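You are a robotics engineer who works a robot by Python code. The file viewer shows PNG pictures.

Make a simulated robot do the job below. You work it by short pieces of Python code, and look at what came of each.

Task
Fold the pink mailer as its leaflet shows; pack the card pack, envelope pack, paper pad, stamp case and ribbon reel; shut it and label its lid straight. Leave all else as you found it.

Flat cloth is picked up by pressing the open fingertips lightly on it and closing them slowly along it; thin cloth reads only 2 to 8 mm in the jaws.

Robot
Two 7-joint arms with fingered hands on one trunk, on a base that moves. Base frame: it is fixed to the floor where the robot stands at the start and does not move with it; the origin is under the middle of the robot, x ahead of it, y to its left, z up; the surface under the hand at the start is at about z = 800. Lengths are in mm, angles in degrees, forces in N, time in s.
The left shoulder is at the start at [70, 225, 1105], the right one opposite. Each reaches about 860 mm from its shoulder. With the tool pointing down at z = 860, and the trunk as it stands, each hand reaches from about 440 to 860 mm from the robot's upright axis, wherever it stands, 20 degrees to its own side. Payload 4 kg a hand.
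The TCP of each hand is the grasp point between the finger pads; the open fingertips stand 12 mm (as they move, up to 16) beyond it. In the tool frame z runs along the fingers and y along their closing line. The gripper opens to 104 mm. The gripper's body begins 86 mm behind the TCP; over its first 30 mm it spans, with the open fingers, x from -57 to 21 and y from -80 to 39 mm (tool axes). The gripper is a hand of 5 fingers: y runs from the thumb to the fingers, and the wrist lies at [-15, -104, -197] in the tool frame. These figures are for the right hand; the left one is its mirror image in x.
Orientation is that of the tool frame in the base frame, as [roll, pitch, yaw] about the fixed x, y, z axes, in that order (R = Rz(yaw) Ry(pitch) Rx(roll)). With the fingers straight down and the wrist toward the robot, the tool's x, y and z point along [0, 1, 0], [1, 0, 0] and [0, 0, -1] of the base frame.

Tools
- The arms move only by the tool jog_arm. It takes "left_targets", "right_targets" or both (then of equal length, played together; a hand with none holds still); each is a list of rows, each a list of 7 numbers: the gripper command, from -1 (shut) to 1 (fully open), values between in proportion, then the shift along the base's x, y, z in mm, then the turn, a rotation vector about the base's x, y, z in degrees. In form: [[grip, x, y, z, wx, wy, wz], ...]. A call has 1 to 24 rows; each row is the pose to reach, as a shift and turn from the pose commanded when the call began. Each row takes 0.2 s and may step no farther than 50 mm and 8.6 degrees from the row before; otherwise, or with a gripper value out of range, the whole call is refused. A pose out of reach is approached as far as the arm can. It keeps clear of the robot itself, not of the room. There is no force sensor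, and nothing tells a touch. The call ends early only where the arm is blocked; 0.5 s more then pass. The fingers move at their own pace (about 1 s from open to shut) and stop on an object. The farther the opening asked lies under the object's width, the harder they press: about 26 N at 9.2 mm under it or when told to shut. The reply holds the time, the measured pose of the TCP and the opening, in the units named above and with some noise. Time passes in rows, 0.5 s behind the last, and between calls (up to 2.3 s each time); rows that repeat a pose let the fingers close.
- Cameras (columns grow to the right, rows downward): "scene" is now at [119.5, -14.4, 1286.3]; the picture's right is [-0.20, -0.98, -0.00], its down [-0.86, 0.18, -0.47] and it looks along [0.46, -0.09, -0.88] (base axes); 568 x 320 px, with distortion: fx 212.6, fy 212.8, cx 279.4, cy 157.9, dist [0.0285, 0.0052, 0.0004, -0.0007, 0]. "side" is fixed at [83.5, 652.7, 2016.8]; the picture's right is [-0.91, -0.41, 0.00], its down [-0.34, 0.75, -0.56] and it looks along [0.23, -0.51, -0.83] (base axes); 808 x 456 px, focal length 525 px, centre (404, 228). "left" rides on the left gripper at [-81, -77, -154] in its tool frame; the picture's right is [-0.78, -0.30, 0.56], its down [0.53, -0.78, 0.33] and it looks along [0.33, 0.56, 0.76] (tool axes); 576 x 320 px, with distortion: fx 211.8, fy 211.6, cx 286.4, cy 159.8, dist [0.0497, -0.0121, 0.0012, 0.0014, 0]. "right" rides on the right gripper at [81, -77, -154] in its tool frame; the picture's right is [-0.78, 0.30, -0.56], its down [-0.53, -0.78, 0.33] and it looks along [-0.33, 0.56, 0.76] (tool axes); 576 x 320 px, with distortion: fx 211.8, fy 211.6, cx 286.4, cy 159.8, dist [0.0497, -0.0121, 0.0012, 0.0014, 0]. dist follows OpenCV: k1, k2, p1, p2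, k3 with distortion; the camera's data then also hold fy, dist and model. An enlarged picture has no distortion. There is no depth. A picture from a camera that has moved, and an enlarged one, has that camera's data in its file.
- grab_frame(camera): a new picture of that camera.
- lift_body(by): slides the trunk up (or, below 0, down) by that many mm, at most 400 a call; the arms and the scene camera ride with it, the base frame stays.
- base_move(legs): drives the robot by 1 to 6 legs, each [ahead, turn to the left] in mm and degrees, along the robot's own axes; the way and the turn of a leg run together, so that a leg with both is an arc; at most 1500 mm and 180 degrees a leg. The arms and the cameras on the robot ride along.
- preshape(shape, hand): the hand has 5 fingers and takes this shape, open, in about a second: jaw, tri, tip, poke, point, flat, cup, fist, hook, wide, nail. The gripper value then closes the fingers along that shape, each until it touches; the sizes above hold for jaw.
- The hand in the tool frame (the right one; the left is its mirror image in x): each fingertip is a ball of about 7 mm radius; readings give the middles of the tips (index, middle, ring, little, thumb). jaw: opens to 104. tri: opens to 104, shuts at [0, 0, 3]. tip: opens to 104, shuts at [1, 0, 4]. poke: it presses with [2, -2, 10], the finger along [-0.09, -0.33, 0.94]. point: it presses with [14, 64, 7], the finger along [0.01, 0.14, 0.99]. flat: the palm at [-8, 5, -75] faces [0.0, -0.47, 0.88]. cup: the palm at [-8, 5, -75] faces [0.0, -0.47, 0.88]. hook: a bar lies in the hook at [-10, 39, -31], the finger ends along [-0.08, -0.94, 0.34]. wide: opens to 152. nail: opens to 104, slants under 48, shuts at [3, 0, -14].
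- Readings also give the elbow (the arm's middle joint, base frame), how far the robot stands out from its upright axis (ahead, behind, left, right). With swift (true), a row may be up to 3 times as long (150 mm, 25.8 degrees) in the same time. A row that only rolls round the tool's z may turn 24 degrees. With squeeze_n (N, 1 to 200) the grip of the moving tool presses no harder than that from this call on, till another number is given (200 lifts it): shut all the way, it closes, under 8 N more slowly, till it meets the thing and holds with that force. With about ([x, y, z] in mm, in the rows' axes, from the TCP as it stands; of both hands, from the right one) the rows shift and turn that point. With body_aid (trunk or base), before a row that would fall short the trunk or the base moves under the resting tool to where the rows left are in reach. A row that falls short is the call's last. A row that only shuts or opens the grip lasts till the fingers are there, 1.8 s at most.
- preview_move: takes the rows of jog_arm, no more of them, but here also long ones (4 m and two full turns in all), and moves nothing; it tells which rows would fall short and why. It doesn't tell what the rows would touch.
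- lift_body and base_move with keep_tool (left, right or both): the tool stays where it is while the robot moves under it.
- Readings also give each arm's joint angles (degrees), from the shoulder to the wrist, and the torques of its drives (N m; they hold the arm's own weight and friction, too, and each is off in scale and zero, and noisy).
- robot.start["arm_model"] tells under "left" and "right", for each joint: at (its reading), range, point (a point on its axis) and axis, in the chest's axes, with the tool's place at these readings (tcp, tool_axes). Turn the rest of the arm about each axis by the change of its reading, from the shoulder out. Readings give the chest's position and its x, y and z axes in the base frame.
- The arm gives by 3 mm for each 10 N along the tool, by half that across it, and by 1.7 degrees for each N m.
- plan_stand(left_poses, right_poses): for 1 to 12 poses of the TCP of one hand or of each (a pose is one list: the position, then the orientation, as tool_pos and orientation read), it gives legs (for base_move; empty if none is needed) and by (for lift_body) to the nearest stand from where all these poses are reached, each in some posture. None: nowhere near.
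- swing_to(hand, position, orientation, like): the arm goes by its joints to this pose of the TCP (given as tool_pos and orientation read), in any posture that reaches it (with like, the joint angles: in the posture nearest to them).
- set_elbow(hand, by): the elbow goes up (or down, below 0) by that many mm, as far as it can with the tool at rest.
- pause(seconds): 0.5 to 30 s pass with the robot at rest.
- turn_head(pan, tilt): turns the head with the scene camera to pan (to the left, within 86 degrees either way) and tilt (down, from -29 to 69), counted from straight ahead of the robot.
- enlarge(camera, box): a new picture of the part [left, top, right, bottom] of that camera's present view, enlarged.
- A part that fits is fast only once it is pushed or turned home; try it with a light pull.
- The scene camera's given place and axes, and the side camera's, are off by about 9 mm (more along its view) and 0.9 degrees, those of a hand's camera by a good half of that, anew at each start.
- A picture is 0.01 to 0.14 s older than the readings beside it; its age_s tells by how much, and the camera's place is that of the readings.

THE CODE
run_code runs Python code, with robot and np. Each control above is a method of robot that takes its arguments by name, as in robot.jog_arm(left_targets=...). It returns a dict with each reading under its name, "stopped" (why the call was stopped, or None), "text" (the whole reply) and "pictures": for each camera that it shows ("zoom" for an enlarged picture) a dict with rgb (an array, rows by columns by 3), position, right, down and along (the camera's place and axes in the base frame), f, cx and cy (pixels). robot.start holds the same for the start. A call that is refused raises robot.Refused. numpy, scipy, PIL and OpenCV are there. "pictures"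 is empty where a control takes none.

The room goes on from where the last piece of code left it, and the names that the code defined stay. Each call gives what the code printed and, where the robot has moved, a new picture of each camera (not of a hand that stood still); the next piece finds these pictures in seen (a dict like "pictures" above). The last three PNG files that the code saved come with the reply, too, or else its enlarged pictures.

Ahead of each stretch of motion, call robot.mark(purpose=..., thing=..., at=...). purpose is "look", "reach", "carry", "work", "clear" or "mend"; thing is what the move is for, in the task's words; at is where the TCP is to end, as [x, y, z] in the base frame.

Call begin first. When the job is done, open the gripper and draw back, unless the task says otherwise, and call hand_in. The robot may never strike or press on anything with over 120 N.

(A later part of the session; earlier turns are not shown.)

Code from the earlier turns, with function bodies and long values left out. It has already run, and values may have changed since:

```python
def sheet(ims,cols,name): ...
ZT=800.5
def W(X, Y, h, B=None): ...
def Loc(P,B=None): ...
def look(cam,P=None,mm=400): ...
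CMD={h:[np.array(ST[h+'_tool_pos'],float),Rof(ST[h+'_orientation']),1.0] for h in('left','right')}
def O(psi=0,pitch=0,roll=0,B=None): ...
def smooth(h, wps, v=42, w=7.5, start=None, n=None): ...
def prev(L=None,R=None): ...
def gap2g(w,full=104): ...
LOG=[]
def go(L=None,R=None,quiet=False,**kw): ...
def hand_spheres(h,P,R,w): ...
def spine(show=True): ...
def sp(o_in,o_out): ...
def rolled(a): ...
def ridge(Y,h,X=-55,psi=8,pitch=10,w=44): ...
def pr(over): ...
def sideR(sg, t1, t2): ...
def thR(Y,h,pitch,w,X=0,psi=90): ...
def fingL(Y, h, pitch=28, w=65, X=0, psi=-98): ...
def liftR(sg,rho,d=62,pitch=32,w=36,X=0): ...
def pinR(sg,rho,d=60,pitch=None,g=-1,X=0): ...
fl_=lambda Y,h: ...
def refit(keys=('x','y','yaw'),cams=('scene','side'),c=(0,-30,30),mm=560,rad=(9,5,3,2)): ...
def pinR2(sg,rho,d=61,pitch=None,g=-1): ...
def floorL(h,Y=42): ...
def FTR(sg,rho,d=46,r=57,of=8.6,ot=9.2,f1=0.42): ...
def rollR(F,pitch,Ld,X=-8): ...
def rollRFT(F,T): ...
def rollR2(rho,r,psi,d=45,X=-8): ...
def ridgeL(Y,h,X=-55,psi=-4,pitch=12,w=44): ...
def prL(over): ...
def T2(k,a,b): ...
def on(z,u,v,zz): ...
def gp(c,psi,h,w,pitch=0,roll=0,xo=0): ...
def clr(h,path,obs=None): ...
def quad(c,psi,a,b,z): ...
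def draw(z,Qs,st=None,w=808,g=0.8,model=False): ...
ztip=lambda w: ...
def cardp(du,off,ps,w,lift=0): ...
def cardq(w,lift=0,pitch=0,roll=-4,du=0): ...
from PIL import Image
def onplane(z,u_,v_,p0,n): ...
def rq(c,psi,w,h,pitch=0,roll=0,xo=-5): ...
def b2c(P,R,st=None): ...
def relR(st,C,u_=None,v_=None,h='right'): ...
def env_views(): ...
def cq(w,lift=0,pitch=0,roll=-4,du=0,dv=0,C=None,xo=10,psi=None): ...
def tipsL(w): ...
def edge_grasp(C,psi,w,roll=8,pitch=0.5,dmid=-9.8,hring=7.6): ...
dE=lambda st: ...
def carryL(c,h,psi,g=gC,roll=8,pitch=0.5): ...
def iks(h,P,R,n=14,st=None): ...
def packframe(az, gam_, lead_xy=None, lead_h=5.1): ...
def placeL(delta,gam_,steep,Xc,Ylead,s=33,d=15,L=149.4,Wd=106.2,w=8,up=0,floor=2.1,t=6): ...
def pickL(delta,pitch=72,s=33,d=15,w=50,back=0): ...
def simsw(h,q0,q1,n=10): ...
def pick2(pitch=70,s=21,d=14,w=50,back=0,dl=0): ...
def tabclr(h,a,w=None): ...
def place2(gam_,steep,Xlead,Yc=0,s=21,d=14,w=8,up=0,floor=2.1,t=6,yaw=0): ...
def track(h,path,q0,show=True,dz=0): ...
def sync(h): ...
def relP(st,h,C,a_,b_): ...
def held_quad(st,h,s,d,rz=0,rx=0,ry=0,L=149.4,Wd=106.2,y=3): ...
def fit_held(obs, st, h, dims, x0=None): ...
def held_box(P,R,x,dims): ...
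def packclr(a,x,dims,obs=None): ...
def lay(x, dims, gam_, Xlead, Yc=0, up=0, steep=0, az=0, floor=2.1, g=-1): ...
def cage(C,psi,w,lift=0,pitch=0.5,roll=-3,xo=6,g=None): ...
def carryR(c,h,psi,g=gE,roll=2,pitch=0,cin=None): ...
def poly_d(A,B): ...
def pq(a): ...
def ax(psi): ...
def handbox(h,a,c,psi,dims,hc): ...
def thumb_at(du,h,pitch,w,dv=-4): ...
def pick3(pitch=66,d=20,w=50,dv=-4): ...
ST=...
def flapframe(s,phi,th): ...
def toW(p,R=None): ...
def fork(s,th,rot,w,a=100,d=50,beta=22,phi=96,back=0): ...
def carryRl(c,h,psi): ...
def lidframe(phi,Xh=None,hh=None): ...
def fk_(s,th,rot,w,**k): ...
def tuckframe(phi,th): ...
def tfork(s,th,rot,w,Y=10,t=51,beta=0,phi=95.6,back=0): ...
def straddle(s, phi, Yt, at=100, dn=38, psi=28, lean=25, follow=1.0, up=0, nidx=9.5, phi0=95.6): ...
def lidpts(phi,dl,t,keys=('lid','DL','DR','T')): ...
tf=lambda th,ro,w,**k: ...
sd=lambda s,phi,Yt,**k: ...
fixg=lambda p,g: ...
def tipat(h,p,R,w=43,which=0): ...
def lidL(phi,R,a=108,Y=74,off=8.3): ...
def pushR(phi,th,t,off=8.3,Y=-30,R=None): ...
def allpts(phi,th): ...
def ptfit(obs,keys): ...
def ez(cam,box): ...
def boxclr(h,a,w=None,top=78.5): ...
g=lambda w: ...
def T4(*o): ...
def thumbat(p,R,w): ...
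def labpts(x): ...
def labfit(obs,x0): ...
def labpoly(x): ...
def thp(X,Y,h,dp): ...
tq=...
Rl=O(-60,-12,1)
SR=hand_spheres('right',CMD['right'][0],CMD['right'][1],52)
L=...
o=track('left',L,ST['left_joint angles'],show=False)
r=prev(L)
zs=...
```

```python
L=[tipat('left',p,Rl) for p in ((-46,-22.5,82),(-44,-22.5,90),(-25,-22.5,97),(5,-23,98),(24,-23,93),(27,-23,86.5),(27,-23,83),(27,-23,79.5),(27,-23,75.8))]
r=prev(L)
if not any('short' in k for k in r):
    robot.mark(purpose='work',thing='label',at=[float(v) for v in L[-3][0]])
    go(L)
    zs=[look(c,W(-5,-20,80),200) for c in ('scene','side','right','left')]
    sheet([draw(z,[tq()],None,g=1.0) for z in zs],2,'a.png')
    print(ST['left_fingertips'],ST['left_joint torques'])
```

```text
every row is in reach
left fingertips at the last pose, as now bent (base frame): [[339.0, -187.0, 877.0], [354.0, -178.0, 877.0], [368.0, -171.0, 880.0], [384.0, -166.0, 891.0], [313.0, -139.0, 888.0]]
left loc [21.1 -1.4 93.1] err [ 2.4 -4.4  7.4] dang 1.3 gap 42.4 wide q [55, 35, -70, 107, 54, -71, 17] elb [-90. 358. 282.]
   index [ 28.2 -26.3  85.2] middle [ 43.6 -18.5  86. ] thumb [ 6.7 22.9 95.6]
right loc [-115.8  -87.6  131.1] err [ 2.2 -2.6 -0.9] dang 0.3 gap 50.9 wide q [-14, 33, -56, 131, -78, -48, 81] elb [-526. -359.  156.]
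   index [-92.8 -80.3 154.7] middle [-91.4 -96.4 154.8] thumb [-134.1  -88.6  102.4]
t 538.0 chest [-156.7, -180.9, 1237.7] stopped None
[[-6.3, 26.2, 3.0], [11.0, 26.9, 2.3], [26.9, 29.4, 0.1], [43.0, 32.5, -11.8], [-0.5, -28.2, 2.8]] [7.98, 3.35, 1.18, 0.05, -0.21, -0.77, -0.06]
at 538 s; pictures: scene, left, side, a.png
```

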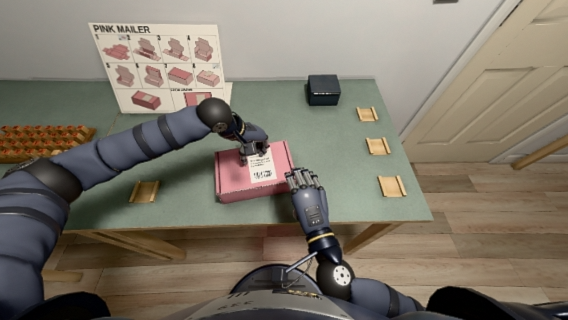

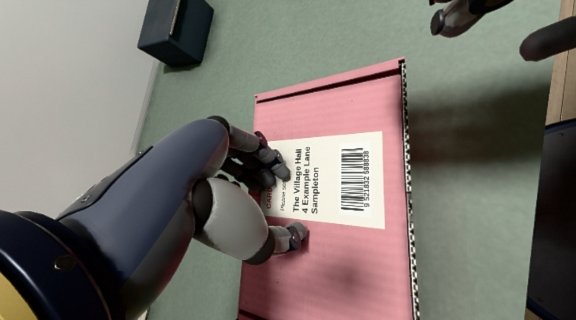

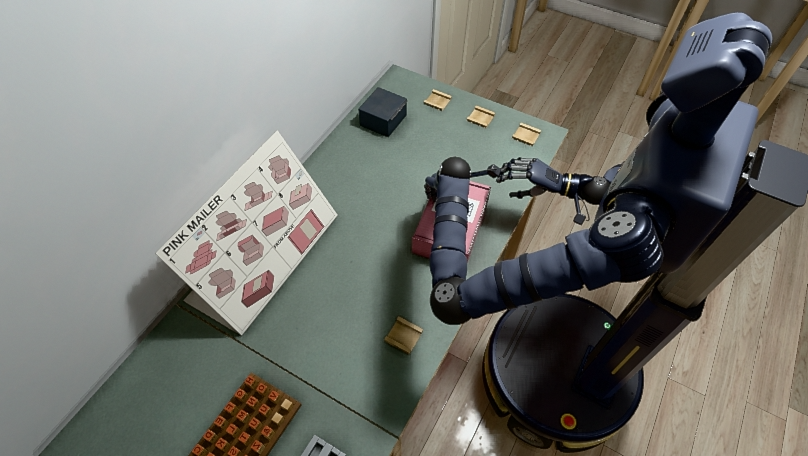

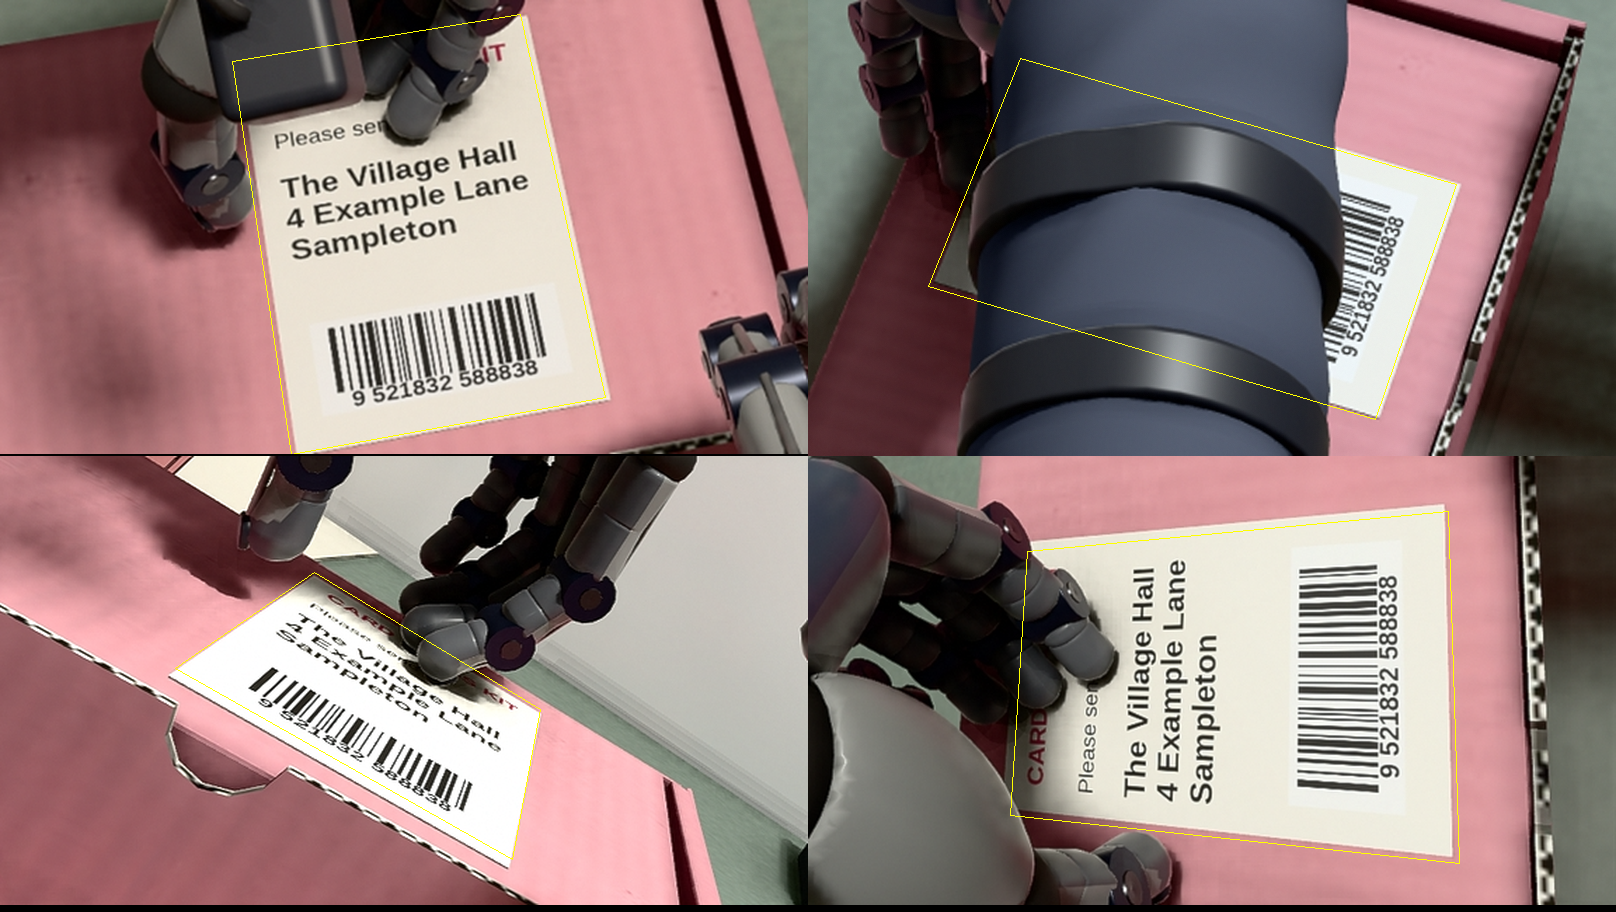

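```python
gl=CMD['left'][2]
L=[tipat('left',(27,-23,h),Rl) for h in (82,92)]
L+=smooth('left',[(W(12,14,135),O(-60,-8,1),gap2g(60,152)),(W(5,110,175),O(-58,0,0),gap2g(110,152)),(W(5,215,185),O(-52,6,0),1.0)],v=40,start=L[-1])
Rp=smooth('right',[(W(-100,-150,150),O(4,50,0),gap2g(95,152)),(W(-55,-255,160),O(4,46,0),1.0)],v=26,n=len(L))
print(len(L),len(Rp),[boxclr('left',a)[0] for a in L],[boxclr('right',a)[0] for a in Rp],[tabclr('right',a)[0] for a in Rp])
o=track('left',L,ST['left_joint angles']); o=track('right',Rp,ST['right_joint angles']); r=prev(L,Rp)
```

```text
9 9 [-4.1, 5.9, 39.4, 58.8, 74.5, 88.0, 100.1, 112.2, 125.8] [56.7, 56.8, 60.3, 68.3, 80.6, 95.2, 111.3, 127.8, 144.6] [97.6, 98.7, 98.6, 98.2, 99.0, 100.3, 101.7, 102.8, 103.2]
[ 328 -162  892] [ 56  35 -71 107  55 -72  17] 0.0 37
[ 328 -162  902] [ 57  35 -71 108  56 -73  18] 0.0 36
[ 321 -151  935] [ 58  40 -69 114  58 -72  20] 0.0 30
[ 315 -128  954] [ 58  46 -67 119  60 -69  20] 0.0 25
[310 -92 967] [ 57  55 -64 124  63 -65  17] 0.0 20
[306 -56 976] [ 54  64 -62 126  67 -59  13] 0.0 18
[302 -22 981] [ 51  72 -60 128  70 -53  11] 0.0 16
[299  13 984] [ 49  80 -59 129  74 -46   6] 0.0 15
[297  48 986] [ 46  88 -59 128  81 -38   0] 0.0 16
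[ 206 -280  939] [-13  36 -55 134 -74 -48  80] 0.0 10
[ 213 -298  945] [-12  39 -52 135 -70 -48  80] 0.0 9
[ 220 -317  949] [-11  43 -50 137 -66 -48  81] 0.0 7
[ 228 -335  952] [-11  46 -48 137 -62 -47  82] 0.0 7
[ 237 -353  955] [-10  50 -46 138 -58 -46  84] 0.0 6
[ 246 -371  957] [ -9  53 -43 138 -55 -45  86] 0.0 6
[ 256 -389  959] [ -8  57 -41 137 -52 -44  88] 0.0 7
[ 266 -407  960] [ -7  60 -39 136 -49 -42  90] 0.0 8
[ 277 -425  960] [ -6  62 -37 134 -46 -40  92] 0.0 10
every row is in reach
left fingertips at the last pose, as now bent (base frame): [[311.0, 24.0, 984.0], [324.0, 35.0, 984.0], [337.0, 44.0, 988.0], [350.0, 54.0, 1000.0], [278.0, 68.0, 978.0]]
right fingertips at the last pose, as now bent (base frame): [[301.0, -416.0, 982.0], [303.0, -432.0, 982.0], [304.0, -449.0, 985.0], [298.0, -465.0, 994.0], [255.0, -429.0, 934.0]]
at 538 s; pictures: scene, side
```

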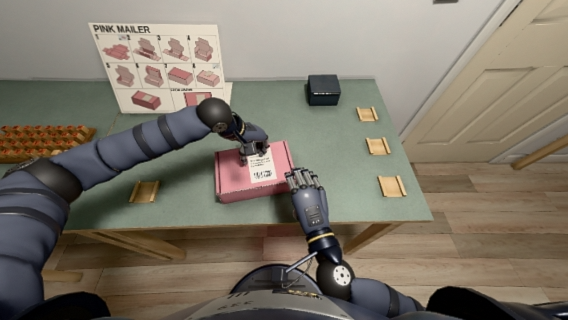

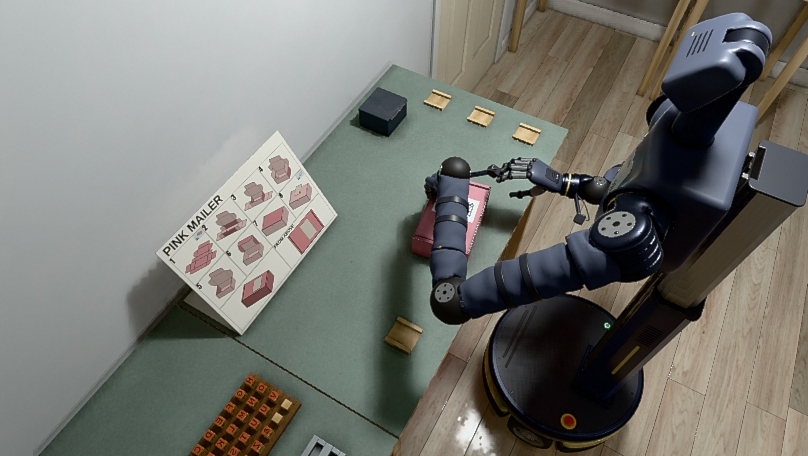

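```python
Rp=smooth('right',[(W(-92,-150,148),O(4,52,0),gap2g(95,152)),(W(-45,-250,156),O(4,50,0),1.0)],v=26,n=len(L))
r=prev(L,Rp)
if not any('short' in k for k in r):
    robot.mark(purpose='clear',thing='pink mailer',at=[float(v) for v in L[-1][0]])
    go(L,Rp)
    zs=[look(c,W(0,0,55),330) for c in ('scene','side','left','right')]
    sheet([draw(z,[],None,g=1.0,w=900) for z in zs],2,'a.png')
```

```text
every row is in reach
left fingertips at the last pose, as now bent (base frame): [[311.0, 24.0, 984.0], [324.0, 35.0, 984.0], [337.0, 44.0, 988.0], [350.0, 54.0, 1000.0], [278.0, 68.0, 978.0]]
right fingertips at the last pose, as now bent (base frame): [[309.0, -410.0, 979.0], [312.0, -427.0, 979.0], [312.0, -443.0, 983.0], [306.0, -459.0, 991.0], [267.0, -423.0, 929.0]]
left loc [  5.9 210.8 183.7] err [ 0.9 -4.2 -1.3] dang 0.2 gap 151.9 wide q [41, 88, -55, 129, 79, -38, 1] elb [-262.  549.  421.]
   index [ 50.1 143.8 206.7] middle [ 64.6 154.4 205.8] thumb [-46.5 278.  189.7]
right loc [ -46.2 -249.5  156.3] err [-1.2  0.5  0.3] dang 0.2 gap 150.3 wide q [-7, 58, -36, 131, -56, -38, 96] elb [-497. -474.  251.]
   index [  -3.  -239.6  229.5] middle [  -2.3 -257.5  228.6] thumb [-111.2 -254.   102.3]
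t 540.9 chest [-153.8, -180.2, 1237.6] stopped None
at 541 s; pictures: scene, right, left, side, a.png
```

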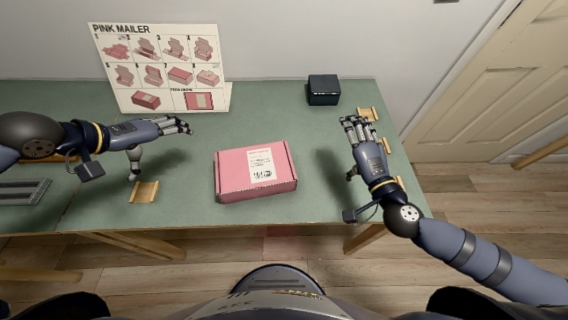

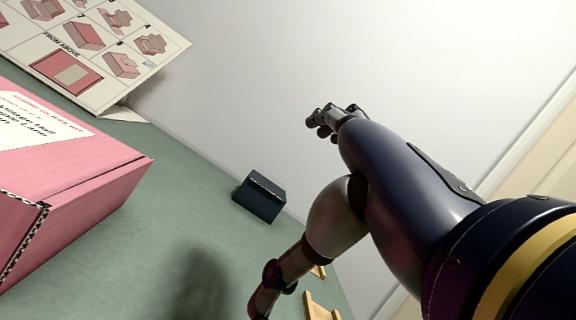

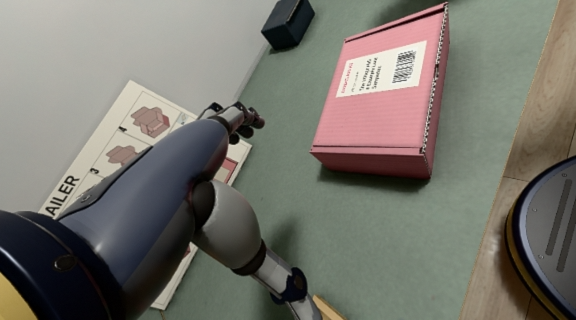

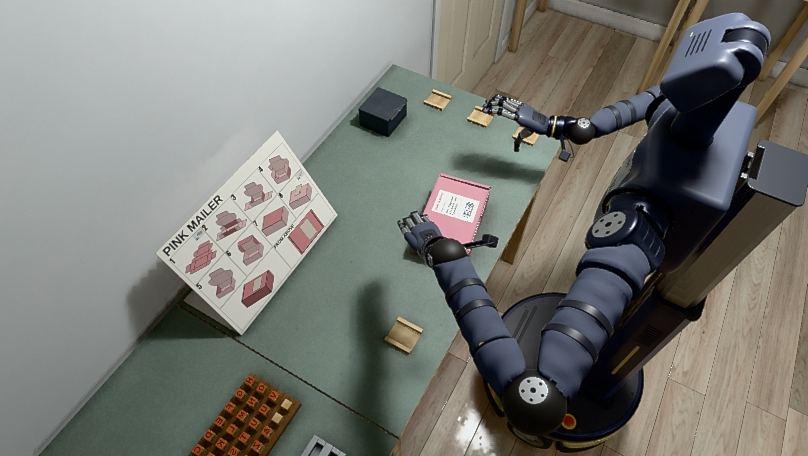

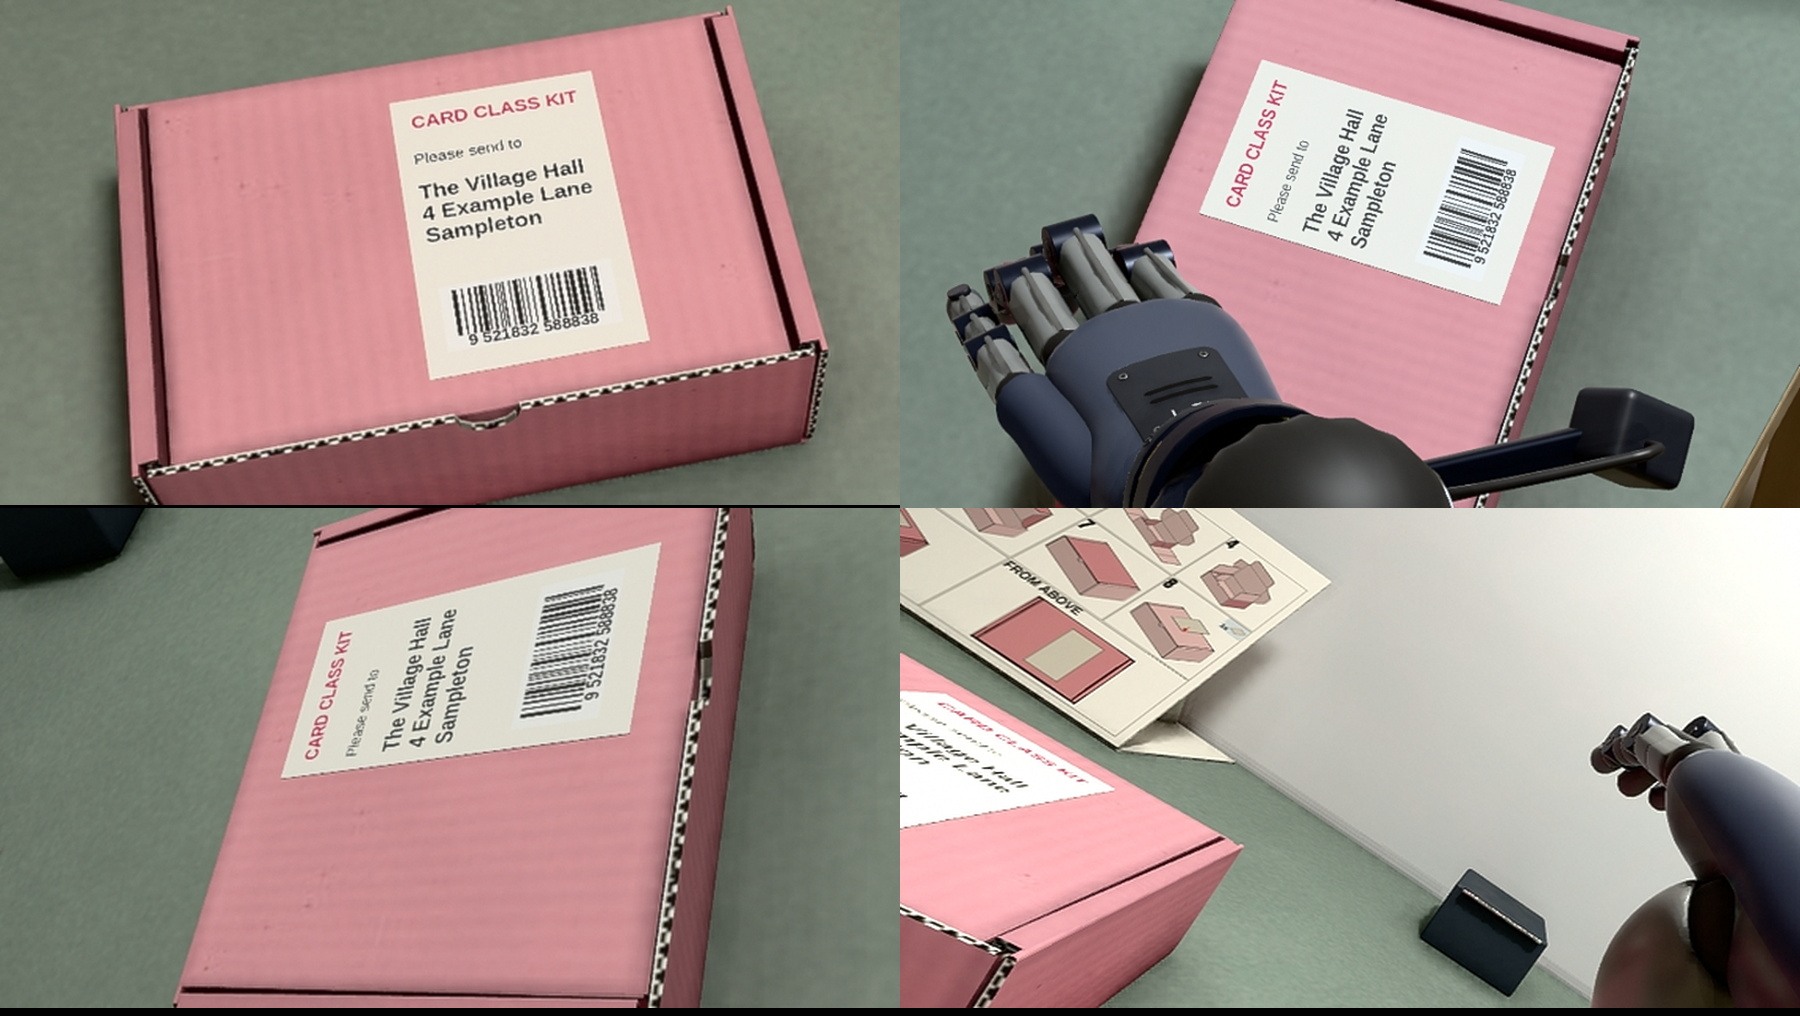

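```python
s=zs[0]; k=808/900
def o9(u,v,h): return Loc(on(s,u*k,v*k,ZT+h))
lab=np.array([o9(389,103,76.5),o9(591,71,76.5),o9(650,340,74),o9(430,380,74)]); print(lab.round(1))
bx=np.array([o9(115,106,78),o9(730,6,78),o9(828,348,78),o9(133,478,78)]); print(bx.round(1))
ang=lambda a,b: np.degrees(np.arctan2(*(a-b)[[1,0]]))
print('label sides',ang(lab[0],lab[3]).round(2),ang(lab[1],lab[2]).round(2),'box sides',ang(bx[0],bx[3]).round(2),ang(bx[1],bx[2]).round(2))
print('label ends',ang(lab[0],lab[1]).round(2),ang(lab[3],lab[2]).round(2),'box ends',ang(bx[0],bx[1]).round(2),ang(bx[3],bx[2]).round(2))
print('centre offset',(lab.mean(0)-bx.mean(0)).round(1))
A=Image.fromarray(robot.start['pictures']['side']['rgb']); B_=Image.fromarray(robot.grab_frame(camera='side')['pictures']['side']['rgb'])
crop=(130,40,600,456); f=lambda I: I.crop(crop).resize((940,832),Image.LANCZOS)
sheet([f(A),f(B_)],2,'a.png')
```

```text
[[ 57.2  15.2  76.5]
 [ 56.6 -60.9  76.5]
 [-57.7 -60.5  74. ]
 [-57.6  15.6  74. ]]
[[  75.   114.5   78. ]
 [  75.1 -118.7   78. ]
 [ -75.  -119.    78. ]
 [ -75.3  114.9   78. ]]
label sides -0.18 -0.2 box sides -0.16 0.11
label ends 89.55 89.93 box ends 90.02 90.09
centre offset [ -0.4 -20.6  -2.8]
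at 541 s; pictures: a.png
```

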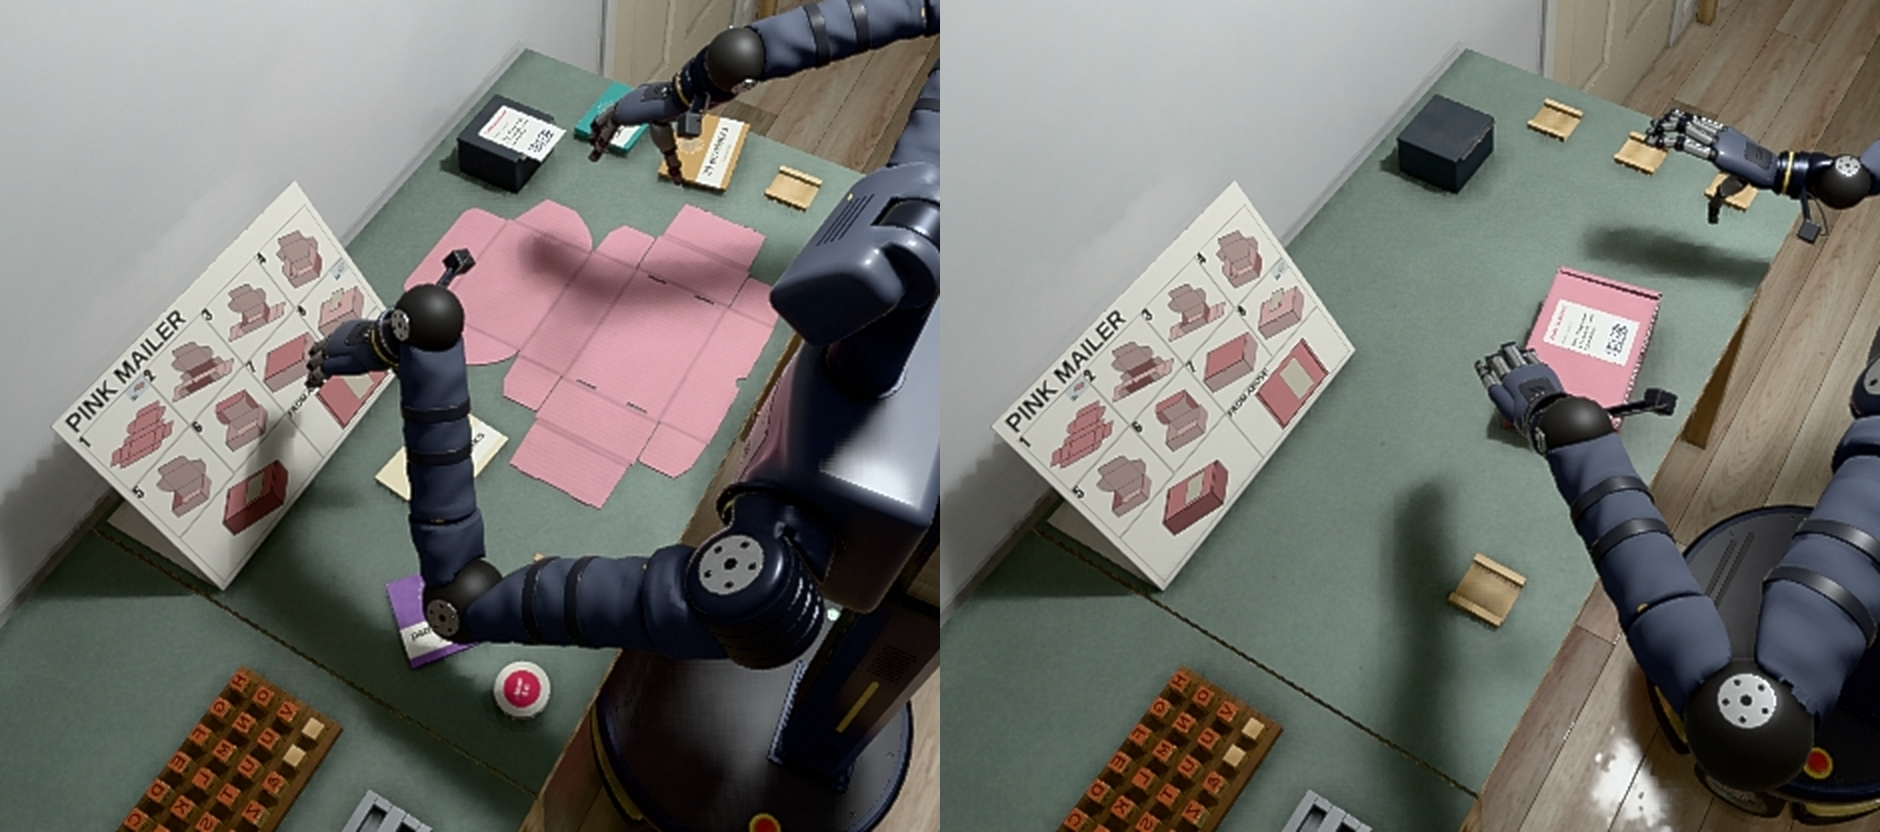

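Request:
hand_in()

```text
Handed in.
```

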